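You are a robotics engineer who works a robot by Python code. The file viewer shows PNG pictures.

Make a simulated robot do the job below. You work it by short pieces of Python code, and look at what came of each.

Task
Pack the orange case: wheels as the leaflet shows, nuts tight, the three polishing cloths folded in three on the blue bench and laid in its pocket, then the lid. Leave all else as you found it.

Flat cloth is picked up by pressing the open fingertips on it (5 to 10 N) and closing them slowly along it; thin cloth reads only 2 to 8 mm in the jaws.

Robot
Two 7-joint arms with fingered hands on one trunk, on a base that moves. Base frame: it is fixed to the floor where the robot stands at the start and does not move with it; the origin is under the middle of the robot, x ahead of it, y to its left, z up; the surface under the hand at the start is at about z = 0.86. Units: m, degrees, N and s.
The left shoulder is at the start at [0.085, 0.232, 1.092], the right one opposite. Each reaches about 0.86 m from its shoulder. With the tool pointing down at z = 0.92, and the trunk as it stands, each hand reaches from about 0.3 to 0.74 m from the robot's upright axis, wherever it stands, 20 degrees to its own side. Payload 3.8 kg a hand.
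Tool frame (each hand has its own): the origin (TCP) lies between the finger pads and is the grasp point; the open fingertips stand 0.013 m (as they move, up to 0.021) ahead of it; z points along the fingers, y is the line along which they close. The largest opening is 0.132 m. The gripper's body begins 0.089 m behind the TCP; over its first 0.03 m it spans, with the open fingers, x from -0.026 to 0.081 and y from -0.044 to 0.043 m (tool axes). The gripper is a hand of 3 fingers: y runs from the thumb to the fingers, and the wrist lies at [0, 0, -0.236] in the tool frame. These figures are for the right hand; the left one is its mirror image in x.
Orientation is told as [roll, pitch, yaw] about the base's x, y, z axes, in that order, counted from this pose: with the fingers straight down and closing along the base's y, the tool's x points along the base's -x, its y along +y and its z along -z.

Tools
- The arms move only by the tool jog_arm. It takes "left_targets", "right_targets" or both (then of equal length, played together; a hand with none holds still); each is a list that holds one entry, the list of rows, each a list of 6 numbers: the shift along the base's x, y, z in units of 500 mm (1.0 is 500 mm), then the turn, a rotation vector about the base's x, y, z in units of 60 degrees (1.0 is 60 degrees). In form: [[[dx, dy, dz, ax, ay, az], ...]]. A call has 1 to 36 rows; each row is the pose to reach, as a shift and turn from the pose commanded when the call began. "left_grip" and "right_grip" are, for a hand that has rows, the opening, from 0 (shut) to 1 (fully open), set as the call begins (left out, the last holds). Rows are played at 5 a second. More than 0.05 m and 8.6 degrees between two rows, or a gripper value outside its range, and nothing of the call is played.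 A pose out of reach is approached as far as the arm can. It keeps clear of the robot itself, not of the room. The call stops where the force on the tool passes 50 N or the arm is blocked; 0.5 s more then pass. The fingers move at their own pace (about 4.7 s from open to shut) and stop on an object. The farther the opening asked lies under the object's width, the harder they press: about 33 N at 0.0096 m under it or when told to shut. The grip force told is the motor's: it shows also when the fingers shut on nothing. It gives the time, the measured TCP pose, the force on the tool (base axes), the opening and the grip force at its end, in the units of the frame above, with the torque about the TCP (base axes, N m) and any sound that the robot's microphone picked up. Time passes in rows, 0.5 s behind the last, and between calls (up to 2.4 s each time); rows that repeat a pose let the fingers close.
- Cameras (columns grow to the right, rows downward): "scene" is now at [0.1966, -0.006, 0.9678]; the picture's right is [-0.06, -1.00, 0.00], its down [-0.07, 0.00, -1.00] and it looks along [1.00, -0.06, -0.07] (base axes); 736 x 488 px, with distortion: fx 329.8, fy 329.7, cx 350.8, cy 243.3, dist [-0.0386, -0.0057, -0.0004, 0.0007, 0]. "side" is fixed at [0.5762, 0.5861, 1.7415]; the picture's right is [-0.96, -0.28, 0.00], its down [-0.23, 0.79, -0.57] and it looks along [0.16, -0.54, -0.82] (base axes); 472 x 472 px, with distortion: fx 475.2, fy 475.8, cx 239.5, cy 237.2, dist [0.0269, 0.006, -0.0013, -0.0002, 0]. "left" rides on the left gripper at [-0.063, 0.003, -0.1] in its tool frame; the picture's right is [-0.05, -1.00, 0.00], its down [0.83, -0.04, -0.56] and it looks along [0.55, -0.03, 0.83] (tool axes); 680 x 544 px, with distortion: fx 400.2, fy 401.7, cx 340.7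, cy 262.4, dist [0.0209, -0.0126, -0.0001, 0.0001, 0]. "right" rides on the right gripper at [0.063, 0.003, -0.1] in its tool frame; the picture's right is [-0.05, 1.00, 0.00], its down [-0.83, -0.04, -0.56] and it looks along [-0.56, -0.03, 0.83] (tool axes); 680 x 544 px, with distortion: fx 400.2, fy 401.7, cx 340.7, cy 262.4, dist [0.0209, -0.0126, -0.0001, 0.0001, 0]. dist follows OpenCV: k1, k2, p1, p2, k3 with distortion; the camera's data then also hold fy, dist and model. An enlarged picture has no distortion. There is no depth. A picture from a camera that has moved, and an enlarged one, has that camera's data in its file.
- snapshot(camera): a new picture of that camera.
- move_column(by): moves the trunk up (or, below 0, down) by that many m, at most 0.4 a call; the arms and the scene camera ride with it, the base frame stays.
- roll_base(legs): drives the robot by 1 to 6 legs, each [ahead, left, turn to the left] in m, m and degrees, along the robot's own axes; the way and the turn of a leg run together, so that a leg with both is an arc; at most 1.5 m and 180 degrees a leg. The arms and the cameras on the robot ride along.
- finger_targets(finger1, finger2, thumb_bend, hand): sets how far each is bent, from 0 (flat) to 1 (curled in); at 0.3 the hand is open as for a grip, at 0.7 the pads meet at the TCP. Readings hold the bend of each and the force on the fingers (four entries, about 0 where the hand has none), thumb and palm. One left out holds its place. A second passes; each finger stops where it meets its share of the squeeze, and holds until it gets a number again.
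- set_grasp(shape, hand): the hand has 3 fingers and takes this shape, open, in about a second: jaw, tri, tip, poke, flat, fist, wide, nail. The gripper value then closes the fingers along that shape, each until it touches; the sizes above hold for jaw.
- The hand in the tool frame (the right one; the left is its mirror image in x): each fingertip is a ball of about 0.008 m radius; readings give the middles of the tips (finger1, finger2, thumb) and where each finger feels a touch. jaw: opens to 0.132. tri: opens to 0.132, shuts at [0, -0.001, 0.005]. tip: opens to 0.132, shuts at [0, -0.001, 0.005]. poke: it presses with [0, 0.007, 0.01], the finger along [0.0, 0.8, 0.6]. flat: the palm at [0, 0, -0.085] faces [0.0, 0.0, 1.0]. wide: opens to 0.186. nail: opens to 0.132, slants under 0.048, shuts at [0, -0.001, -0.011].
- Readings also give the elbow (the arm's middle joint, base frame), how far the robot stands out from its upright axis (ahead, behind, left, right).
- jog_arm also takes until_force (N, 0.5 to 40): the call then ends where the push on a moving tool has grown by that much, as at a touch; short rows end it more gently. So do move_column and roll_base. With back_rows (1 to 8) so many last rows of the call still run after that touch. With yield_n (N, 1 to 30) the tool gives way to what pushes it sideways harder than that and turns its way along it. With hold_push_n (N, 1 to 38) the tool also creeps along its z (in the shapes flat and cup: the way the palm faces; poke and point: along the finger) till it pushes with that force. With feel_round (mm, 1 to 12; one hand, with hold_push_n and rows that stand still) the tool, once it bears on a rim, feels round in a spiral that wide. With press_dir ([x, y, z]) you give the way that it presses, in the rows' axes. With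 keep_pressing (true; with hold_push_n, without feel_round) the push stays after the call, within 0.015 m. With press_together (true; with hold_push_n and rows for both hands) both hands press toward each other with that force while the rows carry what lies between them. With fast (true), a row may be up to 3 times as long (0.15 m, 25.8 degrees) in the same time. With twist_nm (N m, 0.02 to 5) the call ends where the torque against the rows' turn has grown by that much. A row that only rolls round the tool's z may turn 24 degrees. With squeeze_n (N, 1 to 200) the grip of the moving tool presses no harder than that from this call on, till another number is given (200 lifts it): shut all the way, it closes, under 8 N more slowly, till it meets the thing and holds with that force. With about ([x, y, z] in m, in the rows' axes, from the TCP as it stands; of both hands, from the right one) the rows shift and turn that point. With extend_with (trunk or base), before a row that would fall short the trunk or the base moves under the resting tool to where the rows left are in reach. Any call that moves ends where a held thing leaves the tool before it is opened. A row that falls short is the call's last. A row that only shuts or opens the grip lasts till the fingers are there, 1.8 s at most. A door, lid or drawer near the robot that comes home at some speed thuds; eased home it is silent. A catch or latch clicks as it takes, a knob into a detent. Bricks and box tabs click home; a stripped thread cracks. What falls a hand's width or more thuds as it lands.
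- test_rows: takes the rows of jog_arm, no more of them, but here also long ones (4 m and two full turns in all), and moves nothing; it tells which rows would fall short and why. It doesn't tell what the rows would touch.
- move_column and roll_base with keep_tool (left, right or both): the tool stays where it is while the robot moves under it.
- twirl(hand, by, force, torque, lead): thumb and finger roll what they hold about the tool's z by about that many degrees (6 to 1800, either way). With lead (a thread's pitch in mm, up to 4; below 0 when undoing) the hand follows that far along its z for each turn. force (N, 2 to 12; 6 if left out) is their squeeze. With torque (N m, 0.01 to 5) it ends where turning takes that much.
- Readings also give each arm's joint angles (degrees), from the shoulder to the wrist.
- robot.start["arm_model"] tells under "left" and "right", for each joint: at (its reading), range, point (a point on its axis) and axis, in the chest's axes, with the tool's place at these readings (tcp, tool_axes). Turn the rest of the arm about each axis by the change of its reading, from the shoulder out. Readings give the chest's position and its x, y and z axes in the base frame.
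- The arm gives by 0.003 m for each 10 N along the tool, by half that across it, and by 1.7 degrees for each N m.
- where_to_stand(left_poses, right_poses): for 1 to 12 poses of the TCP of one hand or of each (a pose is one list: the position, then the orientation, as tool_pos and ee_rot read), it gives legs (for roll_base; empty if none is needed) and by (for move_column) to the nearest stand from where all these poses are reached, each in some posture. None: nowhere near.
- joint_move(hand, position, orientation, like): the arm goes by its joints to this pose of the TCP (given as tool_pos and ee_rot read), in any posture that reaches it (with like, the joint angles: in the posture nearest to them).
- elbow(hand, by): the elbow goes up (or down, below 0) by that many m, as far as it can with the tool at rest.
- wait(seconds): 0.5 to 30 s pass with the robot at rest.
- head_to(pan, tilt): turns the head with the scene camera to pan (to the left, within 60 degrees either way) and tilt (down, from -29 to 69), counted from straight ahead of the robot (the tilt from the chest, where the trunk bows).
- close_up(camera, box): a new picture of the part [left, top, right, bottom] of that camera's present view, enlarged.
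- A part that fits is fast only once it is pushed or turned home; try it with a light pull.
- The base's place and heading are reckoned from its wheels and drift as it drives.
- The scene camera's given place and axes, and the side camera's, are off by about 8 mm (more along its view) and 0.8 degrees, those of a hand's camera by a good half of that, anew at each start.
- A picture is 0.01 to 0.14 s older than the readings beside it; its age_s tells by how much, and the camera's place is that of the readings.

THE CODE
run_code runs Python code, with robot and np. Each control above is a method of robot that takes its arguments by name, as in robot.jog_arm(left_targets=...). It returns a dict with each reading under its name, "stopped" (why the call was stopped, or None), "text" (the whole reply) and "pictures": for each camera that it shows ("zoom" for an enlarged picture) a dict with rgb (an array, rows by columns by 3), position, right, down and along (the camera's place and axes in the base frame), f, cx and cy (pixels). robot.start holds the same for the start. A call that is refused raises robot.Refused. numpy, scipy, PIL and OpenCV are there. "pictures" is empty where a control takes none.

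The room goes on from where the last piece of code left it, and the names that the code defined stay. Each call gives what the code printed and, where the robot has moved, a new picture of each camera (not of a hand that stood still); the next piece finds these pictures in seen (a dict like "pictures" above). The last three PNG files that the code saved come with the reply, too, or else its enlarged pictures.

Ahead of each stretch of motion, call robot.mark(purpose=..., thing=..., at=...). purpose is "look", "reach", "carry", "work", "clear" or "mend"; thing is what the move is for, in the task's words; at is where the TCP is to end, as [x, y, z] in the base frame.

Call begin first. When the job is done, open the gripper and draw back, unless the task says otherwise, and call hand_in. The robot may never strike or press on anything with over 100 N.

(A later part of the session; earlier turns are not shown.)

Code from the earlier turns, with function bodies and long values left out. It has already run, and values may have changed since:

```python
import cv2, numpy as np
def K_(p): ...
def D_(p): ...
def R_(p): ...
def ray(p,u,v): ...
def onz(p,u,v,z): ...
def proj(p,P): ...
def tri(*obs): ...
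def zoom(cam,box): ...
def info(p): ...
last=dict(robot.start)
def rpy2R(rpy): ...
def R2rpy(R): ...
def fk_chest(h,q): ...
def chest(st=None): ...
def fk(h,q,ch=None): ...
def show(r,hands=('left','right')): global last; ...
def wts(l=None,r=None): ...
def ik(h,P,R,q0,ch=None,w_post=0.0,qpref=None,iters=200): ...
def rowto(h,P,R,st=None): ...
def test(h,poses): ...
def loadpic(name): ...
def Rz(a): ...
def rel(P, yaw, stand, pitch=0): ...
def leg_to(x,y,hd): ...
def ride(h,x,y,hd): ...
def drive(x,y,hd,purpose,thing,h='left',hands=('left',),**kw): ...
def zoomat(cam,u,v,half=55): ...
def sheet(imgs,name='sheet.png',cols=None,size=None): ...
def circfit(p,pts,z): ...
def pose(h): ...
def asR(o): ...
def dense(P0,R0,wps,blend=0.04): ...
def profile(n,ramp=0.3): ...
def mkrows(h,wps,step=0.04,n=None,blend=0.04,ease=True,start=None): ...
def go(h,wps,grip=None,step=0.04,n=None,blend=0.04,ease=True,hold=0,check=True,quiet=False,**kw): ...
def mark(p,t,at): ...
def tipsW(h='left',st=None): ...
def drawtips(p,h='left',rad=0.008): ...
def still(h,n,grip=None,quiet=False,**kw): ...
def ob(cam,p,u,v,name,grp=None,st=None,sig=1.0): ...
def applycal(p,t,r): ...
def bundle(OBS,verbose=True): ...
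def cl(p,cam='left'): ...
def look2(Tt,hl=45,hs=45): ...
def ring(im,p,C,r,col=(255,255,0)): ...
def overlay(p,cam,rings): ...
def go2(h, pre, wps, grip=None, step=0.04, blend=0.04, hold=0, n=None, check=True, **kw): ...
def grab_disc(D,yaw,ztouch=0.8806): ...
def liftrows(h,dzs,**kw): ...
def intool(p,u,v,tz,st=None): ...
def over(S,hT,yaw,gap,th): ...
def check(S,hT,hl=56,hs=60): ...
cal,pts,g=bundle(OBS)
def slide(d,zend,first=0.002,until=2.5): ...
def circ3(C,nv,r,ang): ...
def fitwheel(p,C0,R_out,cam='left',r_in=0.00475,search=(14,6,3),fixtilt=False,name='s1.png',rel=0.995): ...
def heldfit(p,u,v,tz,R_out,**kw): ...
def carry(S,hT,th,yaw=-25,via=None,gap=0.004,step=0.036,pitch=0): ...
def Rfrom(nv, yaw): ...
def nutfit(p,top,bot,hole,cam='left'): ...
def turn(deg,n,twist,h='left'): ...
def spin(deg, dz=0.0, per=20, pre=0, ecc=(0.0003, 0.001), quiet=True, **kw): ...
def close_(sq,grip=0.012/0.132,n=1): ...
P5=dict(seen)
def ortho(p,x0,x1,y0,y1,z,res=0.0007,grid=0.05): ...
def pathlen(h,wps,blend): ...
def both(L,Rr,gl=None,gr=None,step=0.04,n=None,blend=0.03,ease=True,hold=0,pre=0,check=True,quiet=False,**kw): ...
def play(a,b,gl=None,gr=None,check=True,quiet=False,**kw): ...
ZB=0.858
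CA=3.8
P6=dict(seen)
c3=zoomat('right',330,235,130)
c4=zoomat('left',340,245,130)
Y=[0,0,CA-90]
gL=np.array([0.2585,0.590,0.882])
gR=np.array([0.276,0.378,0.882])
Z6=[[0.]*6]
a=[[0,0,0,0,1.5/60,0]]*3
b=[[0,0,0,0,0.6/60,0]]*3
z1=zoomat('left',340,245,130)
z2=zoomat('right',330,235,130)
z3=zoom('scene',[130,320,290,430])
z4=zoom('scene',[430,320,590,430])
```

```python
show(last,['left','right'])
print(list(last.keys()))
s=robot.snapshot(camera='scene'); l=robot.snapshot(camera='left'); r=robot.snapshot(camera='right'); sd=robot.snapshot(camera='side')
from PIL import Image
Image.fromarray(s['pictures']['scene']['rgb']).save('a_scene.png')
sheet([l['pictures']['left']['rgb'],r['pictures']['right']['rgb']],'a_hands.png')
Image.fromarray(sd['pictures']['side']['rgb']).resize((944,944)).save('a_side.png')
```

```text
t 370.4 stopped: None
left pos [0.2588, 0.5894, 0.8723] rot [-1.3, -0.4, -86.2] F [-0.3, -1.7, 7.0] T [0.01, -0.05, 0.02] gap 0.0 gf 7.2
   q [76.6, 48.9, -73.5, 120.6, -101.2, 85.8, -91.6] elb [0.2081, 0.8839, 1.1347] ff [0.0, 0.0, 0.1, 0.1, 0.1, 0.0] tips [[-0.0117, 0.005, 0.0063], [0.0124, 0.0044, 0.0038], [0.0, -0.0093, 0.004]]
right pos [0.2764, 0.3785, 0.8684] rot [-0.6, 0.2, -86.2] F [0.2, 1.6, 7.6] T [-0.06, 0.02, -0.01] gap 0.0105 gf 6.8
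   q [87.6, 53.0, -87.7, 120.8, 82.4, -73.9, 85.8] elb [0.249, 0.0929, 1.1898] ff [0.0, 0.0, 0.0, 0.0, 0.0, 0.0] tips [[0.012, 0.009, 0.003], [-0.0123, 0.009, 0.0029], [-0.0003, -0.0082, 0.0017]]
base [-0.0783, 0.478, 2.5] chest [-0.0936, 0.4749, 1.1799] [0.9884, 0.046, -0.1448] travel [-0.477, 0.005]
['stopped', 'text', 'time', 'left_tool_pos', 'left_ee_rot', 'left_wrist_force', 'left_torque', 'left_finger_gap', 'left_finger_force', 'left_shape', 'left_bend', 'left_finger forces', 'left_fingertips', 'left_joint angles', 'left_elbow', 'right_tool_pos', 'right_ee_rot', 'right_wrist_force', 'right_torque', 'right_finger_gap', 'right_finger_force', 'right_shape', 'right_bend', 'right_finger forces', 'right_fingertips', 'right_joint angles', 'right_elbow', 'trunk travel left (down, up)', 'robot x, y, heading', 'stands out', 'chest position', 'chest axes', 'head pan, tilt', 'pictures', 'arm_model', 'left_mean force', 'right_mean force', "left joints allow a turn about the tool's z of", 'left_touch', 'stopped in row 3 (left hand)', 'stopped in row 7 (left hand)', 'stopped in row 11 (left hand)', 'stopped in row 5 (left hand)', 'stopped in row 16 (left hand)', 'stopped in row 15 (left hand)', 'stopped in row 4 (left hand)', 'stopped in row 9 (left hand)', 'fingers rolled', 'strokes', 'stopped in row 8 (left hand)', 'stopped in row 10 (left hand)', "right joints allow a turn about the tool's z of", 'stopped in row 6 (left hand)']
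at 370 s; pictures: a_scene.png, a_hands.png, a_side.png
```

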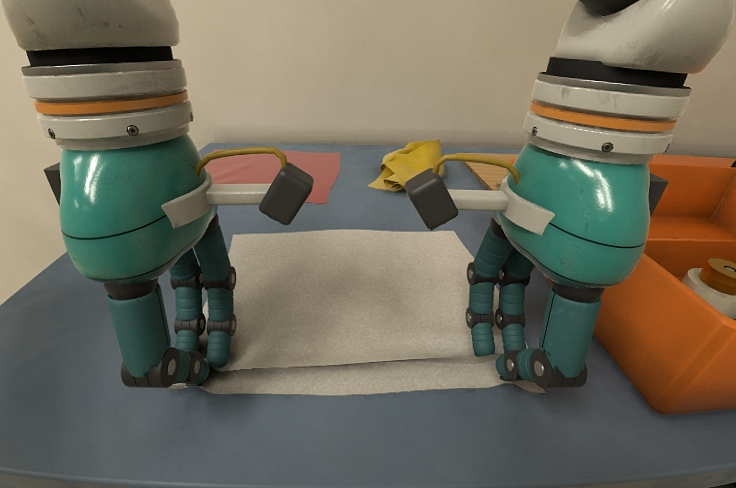

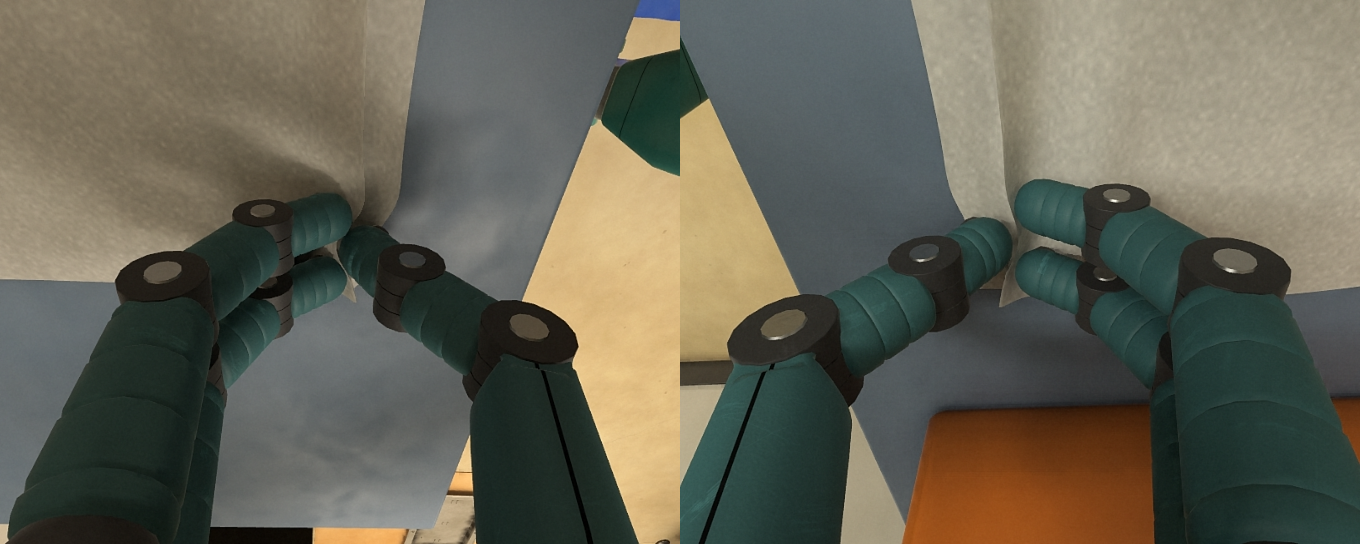

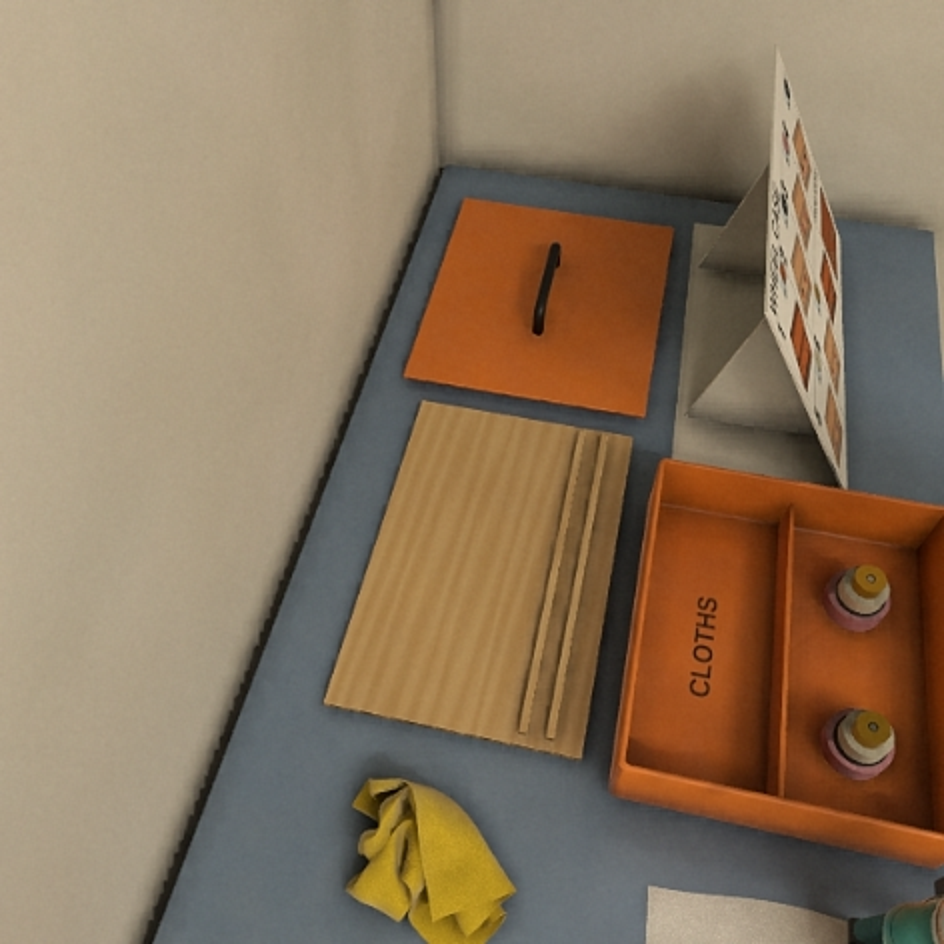

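```python
import os,glob
fs=sorted(glob.glob('*'),key=os.path.getmtime)
print(os.getcwd(), fs)
p=cl(s['pictures']['scene'],'scene')
for u,v in [(232,235),(455,232),(210,393),(500,387),(170,387),(546,392),(350,363),(350,393)]:
    print((u,v),np.round(onz(p,u,v,ZB),4))
im=ortho(p,0.18,0.56,0.30,0.68,ZB,0.0005)
print(type(im))
(im if isinstance(im,Image.Image) else Image.fromarray(im)).save('a_ortho.png')
```

```text
/workdir/runs/start0 ['now.json', 'printed.txt', 's3.png', 's1.png', 's2.png', 'pics', 'a_scene.png', 'a_hands.png', 'a_side.png']
(232, 235) [0.4482 0.6375 0.858 ]
(455, 232) [0.4756 0.3674 0.858 ]
(210, 393) [0.2429 0.5805 0.858 ]
(500, 387) [0.2581 0.3853 0.858 ]
(170, 387) [0.2452 0.6093 0.858 ]
(546, 392) [0.2551 0.3545 0.858 ]
(350, 363) [0.2731 0.4889 0.858 ]
(350, 393) [0.2489 0.4879 0.858 ]
<class 'numpy.ndarray'>
at 370 s; pictures: a_ortho.png
```

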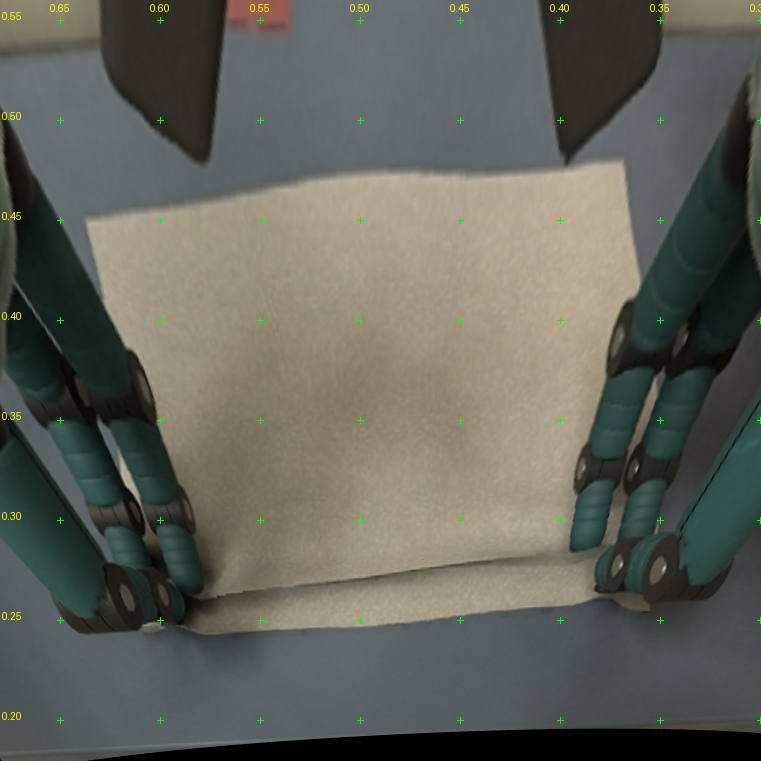

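```python
zs=sorted(glob.glob('pics/*_zoom.png'))[:24]
print(zs)
ims=[np.array(Image.open(f).convert('RGB').resize((330,330))) for f in zs]
sheet(ims,'a_sheet.png',cols=6)
```

```text
['pics/002_zoom.png', 'pics/003_zoom.png', 'pics/004_zoom.png', 'pics/007_zoom.png', 'pics/008_zoom.png', 'pics/009_zoom.png', 'pics/013_zoom.png', 'pics/014_zoom.png', 'pics/015_zoom.png', 'pics/016_zoom.png', 'pics/017_zoom.png', 'pics/018_zoom.png', 'pics/019_zoom.png', 'pics/020_zoom.png', 'pics/021_zoom.png', 'pics/041_zoom.png', 'pics/052_zoom.png', 'pics/053_zoom.png', 'pics/054_zoom.png', 'pics/057_zoom.png', 'pics/058_zoom.png', 'pics/059_zoom.png', 'pics/060_zoom.png', 'pics/061_zoom.png']
at 370 s; pictures: a_sheet.png
```

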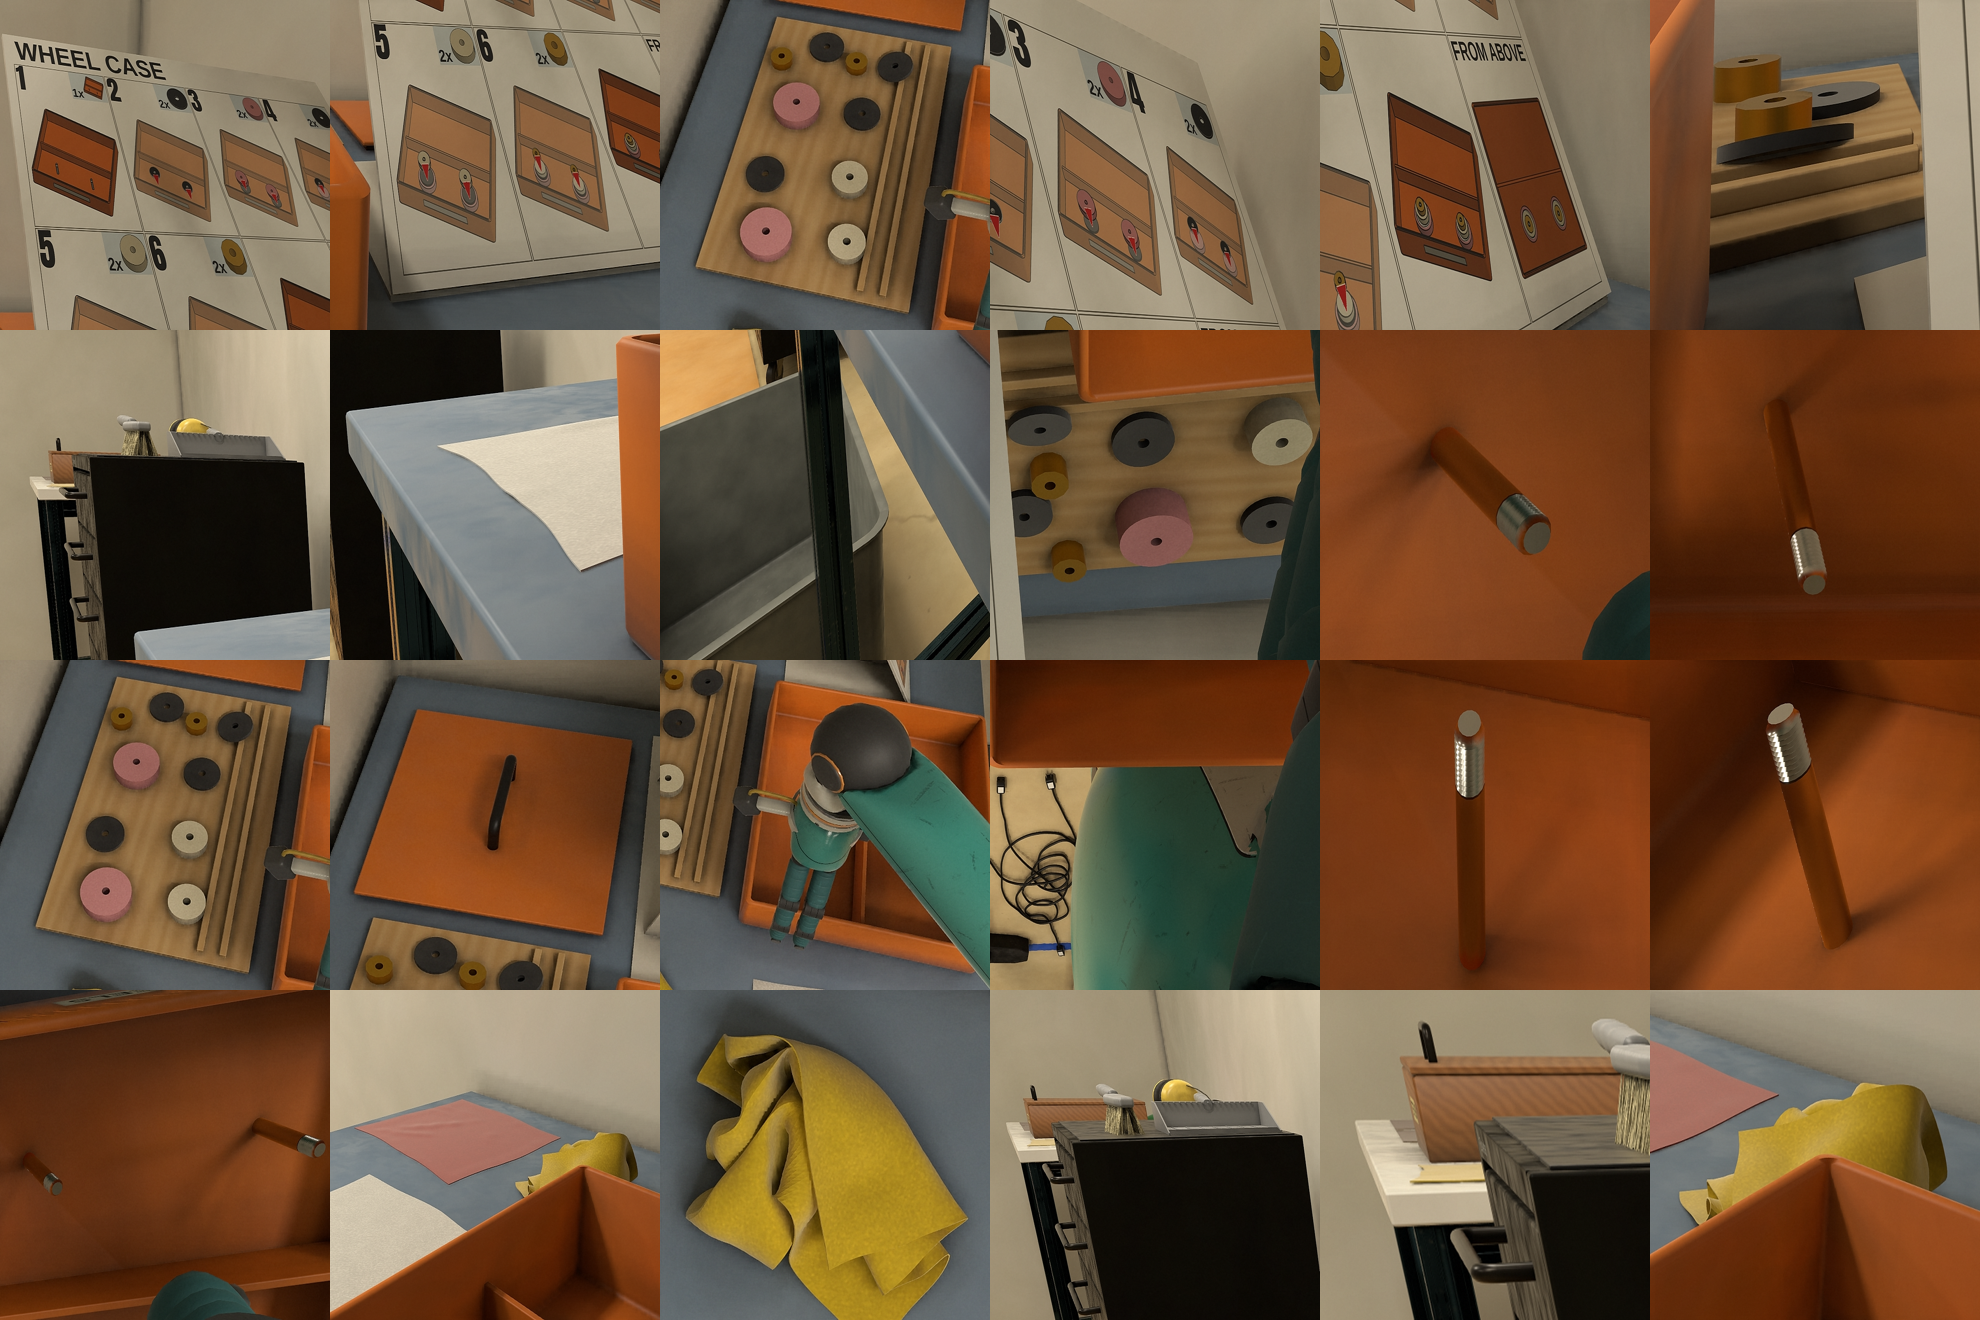

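```python
ca=np.radians(4.8); ex=np.array([np.cos(ca),np.sin(ca),0]); ey=np.array([-np.sin(ca),np.cos(ca),0]); ez=np.array([0,0,1.])
pL=np.array(last['left_tool_pos']); pR=np.array(last['right_tool_pos'])
pL0,pR0=pL.copy(),pR.copy()
mark('work','beige polishing cloth: fold the near third over',(pL+ex*0.03+ez*0.04))
offs=[(0,0),(0,0),(0,0),(0.002,0.006),(0.007,0.015),(0.014,0.025),(0.022,0.034),(0.03,0.04)]
rows=[[*((ex*a+ez*b)/0.5),0,0,0] for a,b in offs]
r=play(rows,rows,0,0,squeeze_n=22)
```

```text
t 372.5 stopped: None
left pos [0.2885, 0.5912, 0.9095] rot [-1.4, -0.4, -86.1] F [0.0, -4.3, 0.2] T [0.04, -0.09, 0.04] gap 0.0 gf 21.9
   q [80.6, 49.5, -70.3, 116.2, -95.4, 88.3, -96.1] elb [0.214, 0.881, 1.157] ff [0.0, 0.1, 0.1, 0.0, 0.0, 0.0] tips [[-0.0117, 0.0031, 0.0049], [0.0117, 0.0042, 0.0042], [-0.0005, -0.0064, 0.0034]]
right pos [0.3056, 0.381, 0.9054] rot [-0.7, 0.2, -86.2] F [-0.2, 3.8, 0.2] T [0.01, 0.02, -0.04] gap 0.0043 gf 22.6
   q [91.0, 53.8, -84.4, 116.3, 88.8, -76.9, 80.3] elb [0.25, 0.0951, 1.2099] ff [0.1, 0.1, 0.0, 0.0, 0.0, 0.0] tips [[0.0122, 0.0058, 0.0033], [-0.0121, 0.0068, 0.0033], [-0.0002, -0.0048, 0.0008]]
base [-0.0783, 0.478, 2.5] chest [-0.0928, 0.4749, 1.1798] [0.9883, 0.046, -0.1456] travel [-0.477, 0.005]
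  >> left joints allow a turn about the tool's z of: [70.0, -270.0]
  >> right joints allow a turn about the tool's z of: [90.0, -250.0]
at 373 s; pictures: scene, right, left, side
```

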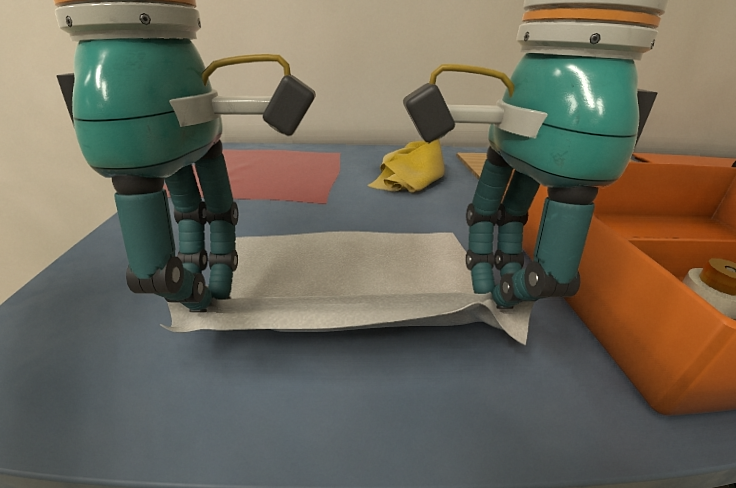

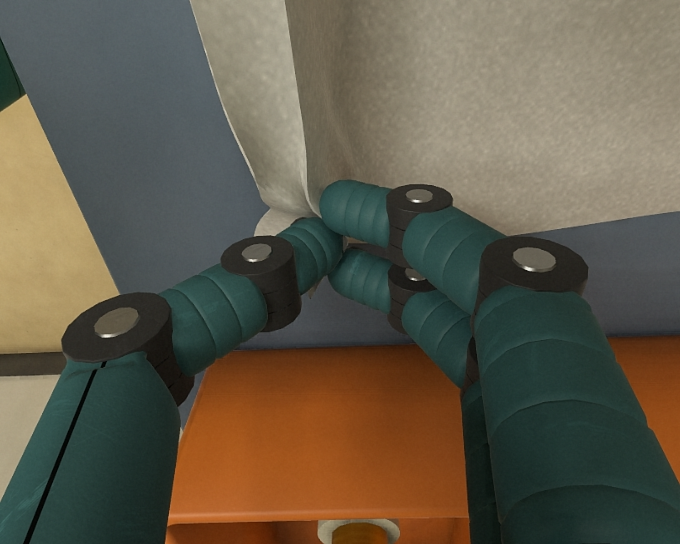

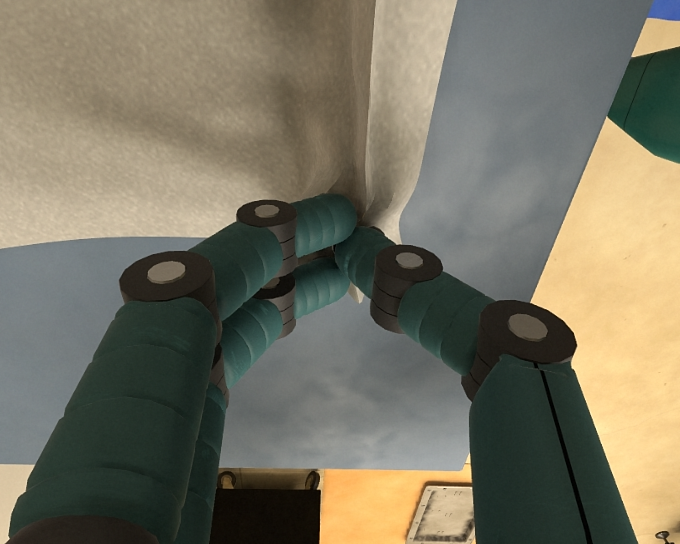

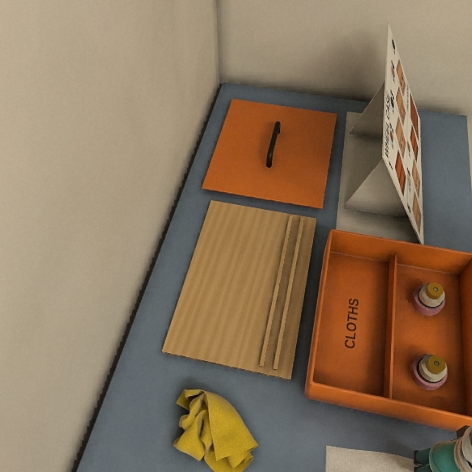

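```python
z1=zoom('scene',[140,220,320,400]); z2=zoom('scene',[400,220,580,400]); z3=zoom('right',[200,100,420,320]); z4=zoom('left',[260,110,480,330])
print(type(z1), z1.keys() if hasattr(z1,'keys') else '')
sheet([z['rgb'] for z in (z1,z2,z4,z3)],'a_sheet.png',cols=2)
```

```text
<class 'dict'> dict_keys(['position', 'right', 'down', 'along', 'f', 'cx', 'cy', 'age_s', 'rgb'])
at 373 s; pictures: a_sheet.png
```

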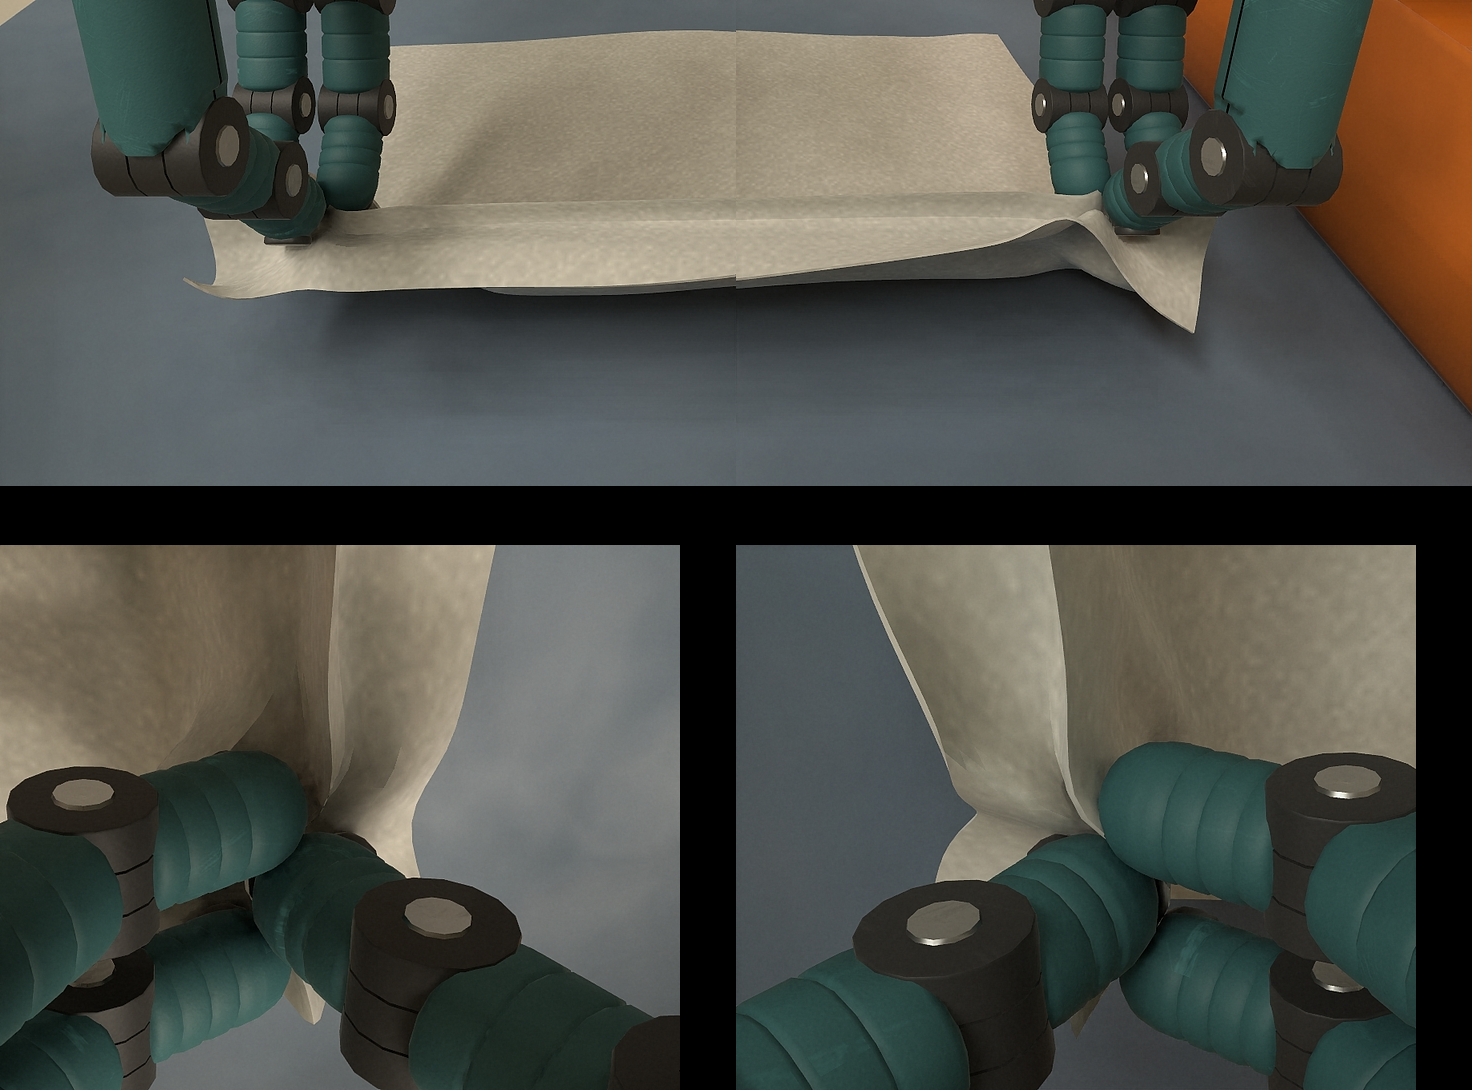

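```python
mark('work','beige polishing cloth: fold the near third over',(pL0+ex*0.068+ez*0.008))
offs=[(0.008,0.0),(0.018,-0.005),(0.028,-0.013),(0.035,-0.021),(0.039,-0.027),(0.040,-0.029)]
rl=[[*((ex*a+ez*b-ey*0.0015*(i+1)/6)/0.5),0,0,0] for i,(a,b) in enumerate(offs)]
rr=[[*((ex*a+ez*(b+0.002*(i+1)/6)+ey*0.0015*(i+1)/6)/0.5),0,0,0] for i,(a,b) in enumerate(offs)]
r=play(rl,rr,0,0)
z1=zoom('scene',[140,220,380,380]); z2=zoom('scene',[340,220,580,380]); z3=zoom('right',[130,0,490,288]); z4=zoom('left',[190,0,550,288])
sheet([z['rgb'] for z in (z1,z2,z4,z3)],'a_sheet.png',cols=2)
p=cl(robot.snapshot(camera='scene')['pictures']['scene'],'scene')
Image.fromarray(ortho(p,0.22,0.52,0.32,0.68,ZB+0.004,0.0005)).save('a_ortho.png')
```

```text
t 374.3 stopped: None
left pos [0.3283, 0.5938, 0.8805] rot [-1.3, -0.3, -86.2] F [-0.1, -3.0, 0.7] T [0.04, -0.07, 0.04] gap 0.0 gf 21.9
   q [79.2, 46.7, -72.0, 106.3, -98.0, 85.9, -103.4] elb [0.2178, 0.8701, 1.143] ff [0.0, 0.0, 0.1, 0.0, 0.0, 0.0] tips [[-0.0121, 0.0032, 0.004], [0.0117, 0.0042, 0.0042], [-0.0005, -0.0064, 0.0034]]
right pos [0.3448, 0.3862, 0.8783] rot [-0.6, 0.1, -86.2] F [-0.2, 2.4, 0.3] T [0.03, 0.01, -0.03] gap 0.0043 gf 22.5
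   q [88.7, 49.7, -85.2, 106.1, 87.4, -75.6, 73.8] elb [0.258, 0.1108, 1.191] ff [0.0, 0.0, 0.1, 0.1, 0.0, 0.1] tips [[0.0122, 0.0058, 0.0033], [-0.0121, 0.0068, 0.0033], [-0.0002, -0.0048, 0.0008]]
base [-0.0783, 0.478, 2.5] chest [-0.093, 0.4749, 1.1799] [0.9883, 0.046, -0.1454] travel [-0.477, 0.005]
  >> left joints allow a turn about the tool's z of: [60.0, -280.0]
  >> right joints allow a turn about the tool's z of: [100.0, -240.0]
at 374 s; pictures: scene, right, left, side, a_sheet.png, a_ortho.png
```

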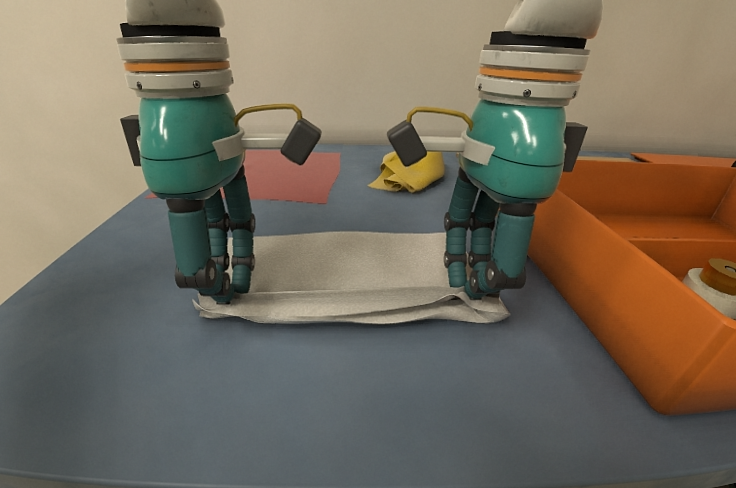

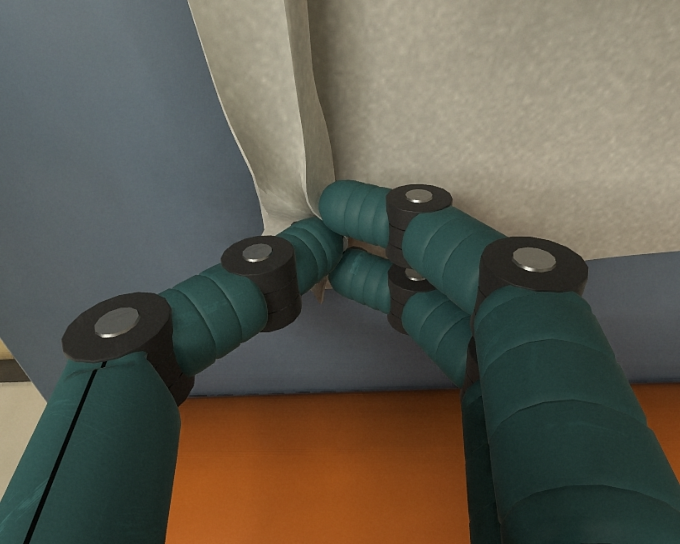

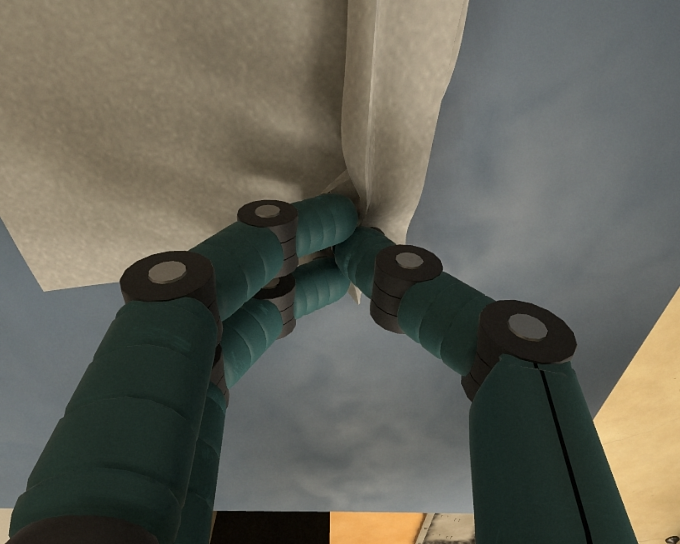

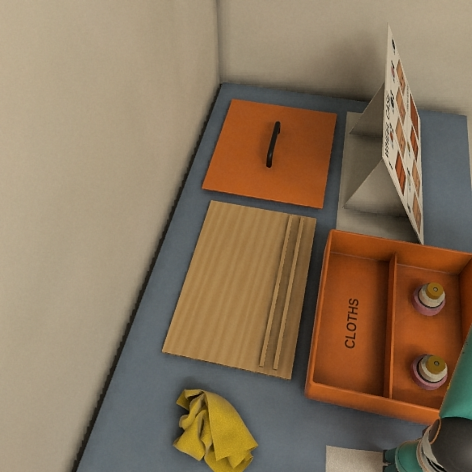

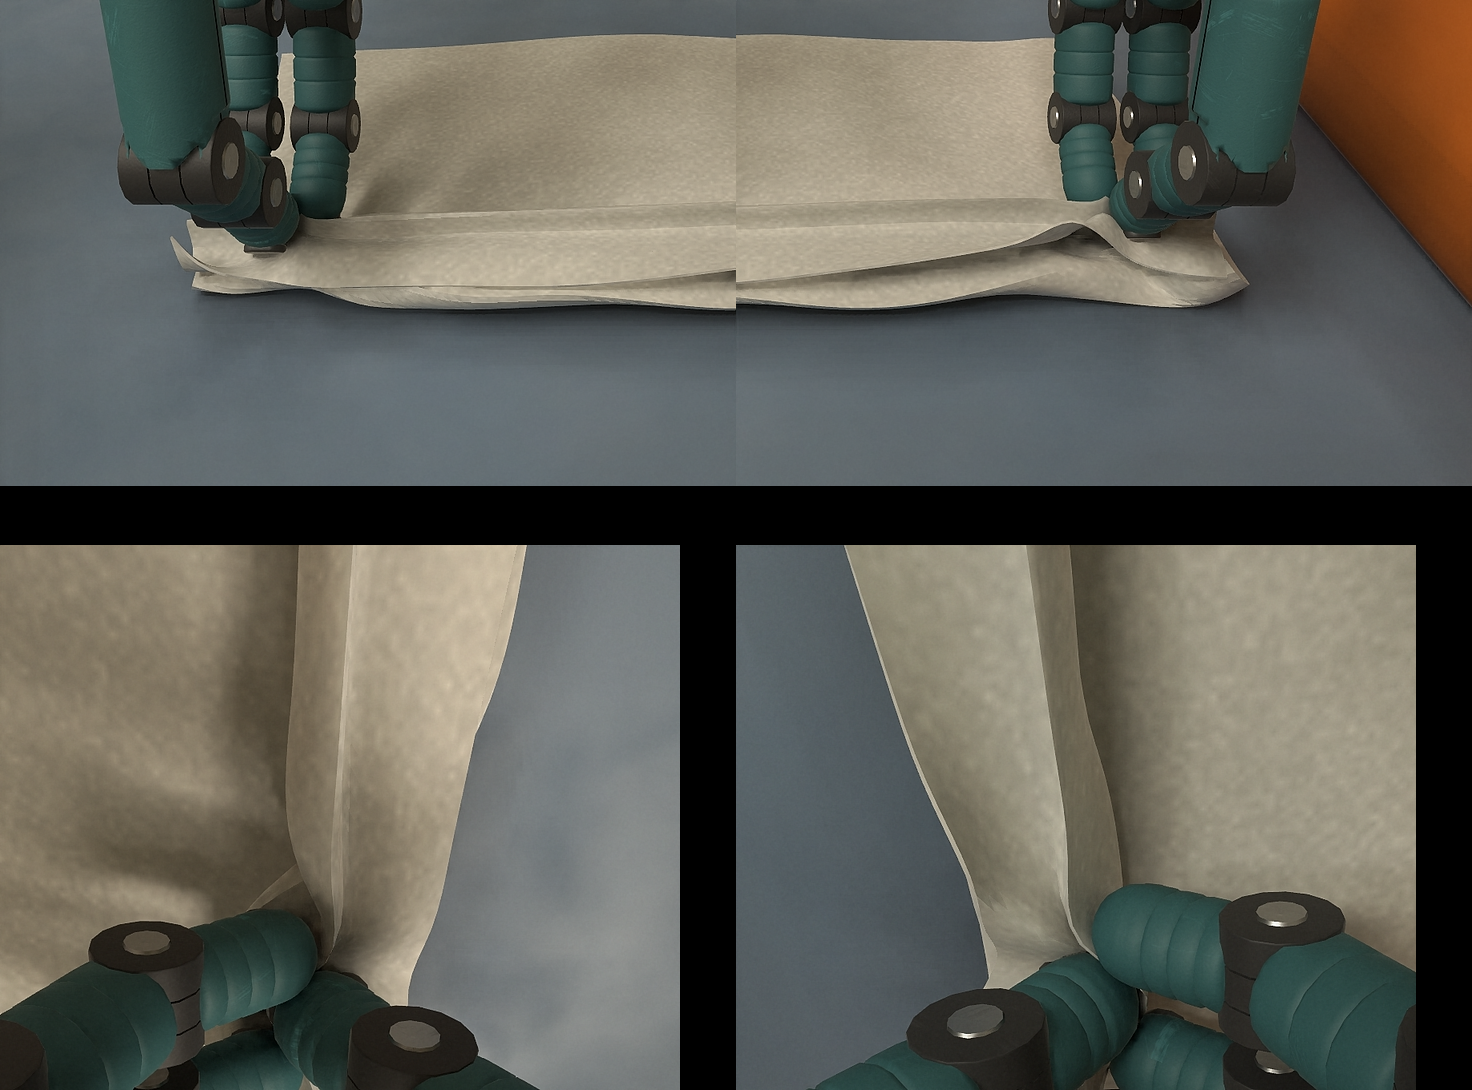

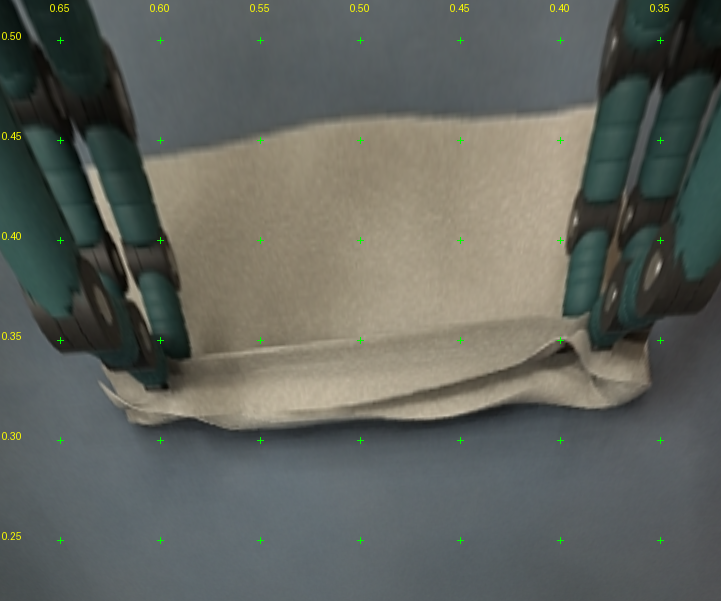

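```python
pL=np.array(last['left_tool_pos'])
mark('work','beige polishing cloth: let go and brush the hem flat',(pL+ex*0.085+ez*0.012))
offs=[(0.0,0.0),(0.003,0.001),(0.007,0.002),(0.012,0.003),(0.018,0.004),(0.027,0.005),(0.038,0.006),(0.05,0.007),(0.062,0.008),(0.074,0.010),(0.083,0.014),(0.088,0.02),(0.09,0.025)]
rows=[[*((ex*a+ez*b)/0.5),0,0,0] for a,b in offs]
r=play(rows,rows,0.032/0.132,0.032/0.132)
def look(boxes=([140,200,380,360],[340,200,580,360]),orth=(0.22,0.52,0.32,0.68),z=None):
    zs=[zoom('scene',b) for b in boxes]
    sheet([q['rgb'] for q in zs],'a_sheet.png',cols=2)
    p=cl(robot.snapshot(camera='scene')['pictures']['scene'],'scene')
    Image.fromarray(ortho(p,*orth,ZB+0.002 if z is None else z,0.0005)).save('a_ortho.png')
    return p
p=look()
```

```text
t 378.0 stopped: None
left pos [0.4178, 0.6014, 0.9048] rot [-1.7, -0.1, -86.2] F [-0.3, -0.5, 0.3] T [0.09, -0.06, 0.01] gap 0.034 gf 0.1
   q [84.2, 41.0, -70.7, 83.7, -93.9, 87.9, -119.6] elb [0.2369, 0.8349, 1.1582] ff [0.0, 0.0, 0.0, 0.1, 0.0, 0.0] tips [[-0.0119, 0.0246, 0.0047], [0.0119, 0.0236, 0.0045], [0.0006, -0.0255, 0.0038]]
right pos [0.4351, 0.3922, 0.903] rot [-0.5, -0.2, -86.2] F [0.0, 0.2, 0.1] T [-0.05, -0.01, -0.03] gap 0.032 gf 0.0
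   q [91.7, 42.9, -83.0, 83.3, 93.0, -79.3, 57.7] elb [0.2717, 0.1501, 1.1959] ff [0.0, 0.0, 0.0, 0.0, 0.0, 0.0] tips [[0.0121, 0.0238, 0.0055], [-0.0119, 0.0239, 0.0048], [0.0, -0.0251, 0.0036]]
base [-0.0783, 0.478, 2.5] chest [-0.0932, 0.4748, 1.1801] [0.9885, 0.0461, -0.1441] travel [-0.477, 0.005]
  >> left joints allow a turn about the tool's z of: [50.0, -290.0]
  >> right joints allow a turn about the tool's z of: [110.0, -230.0]
at 378 s; pictures: scene, right, left, side, a_sheet.png, a_ortho.png
```

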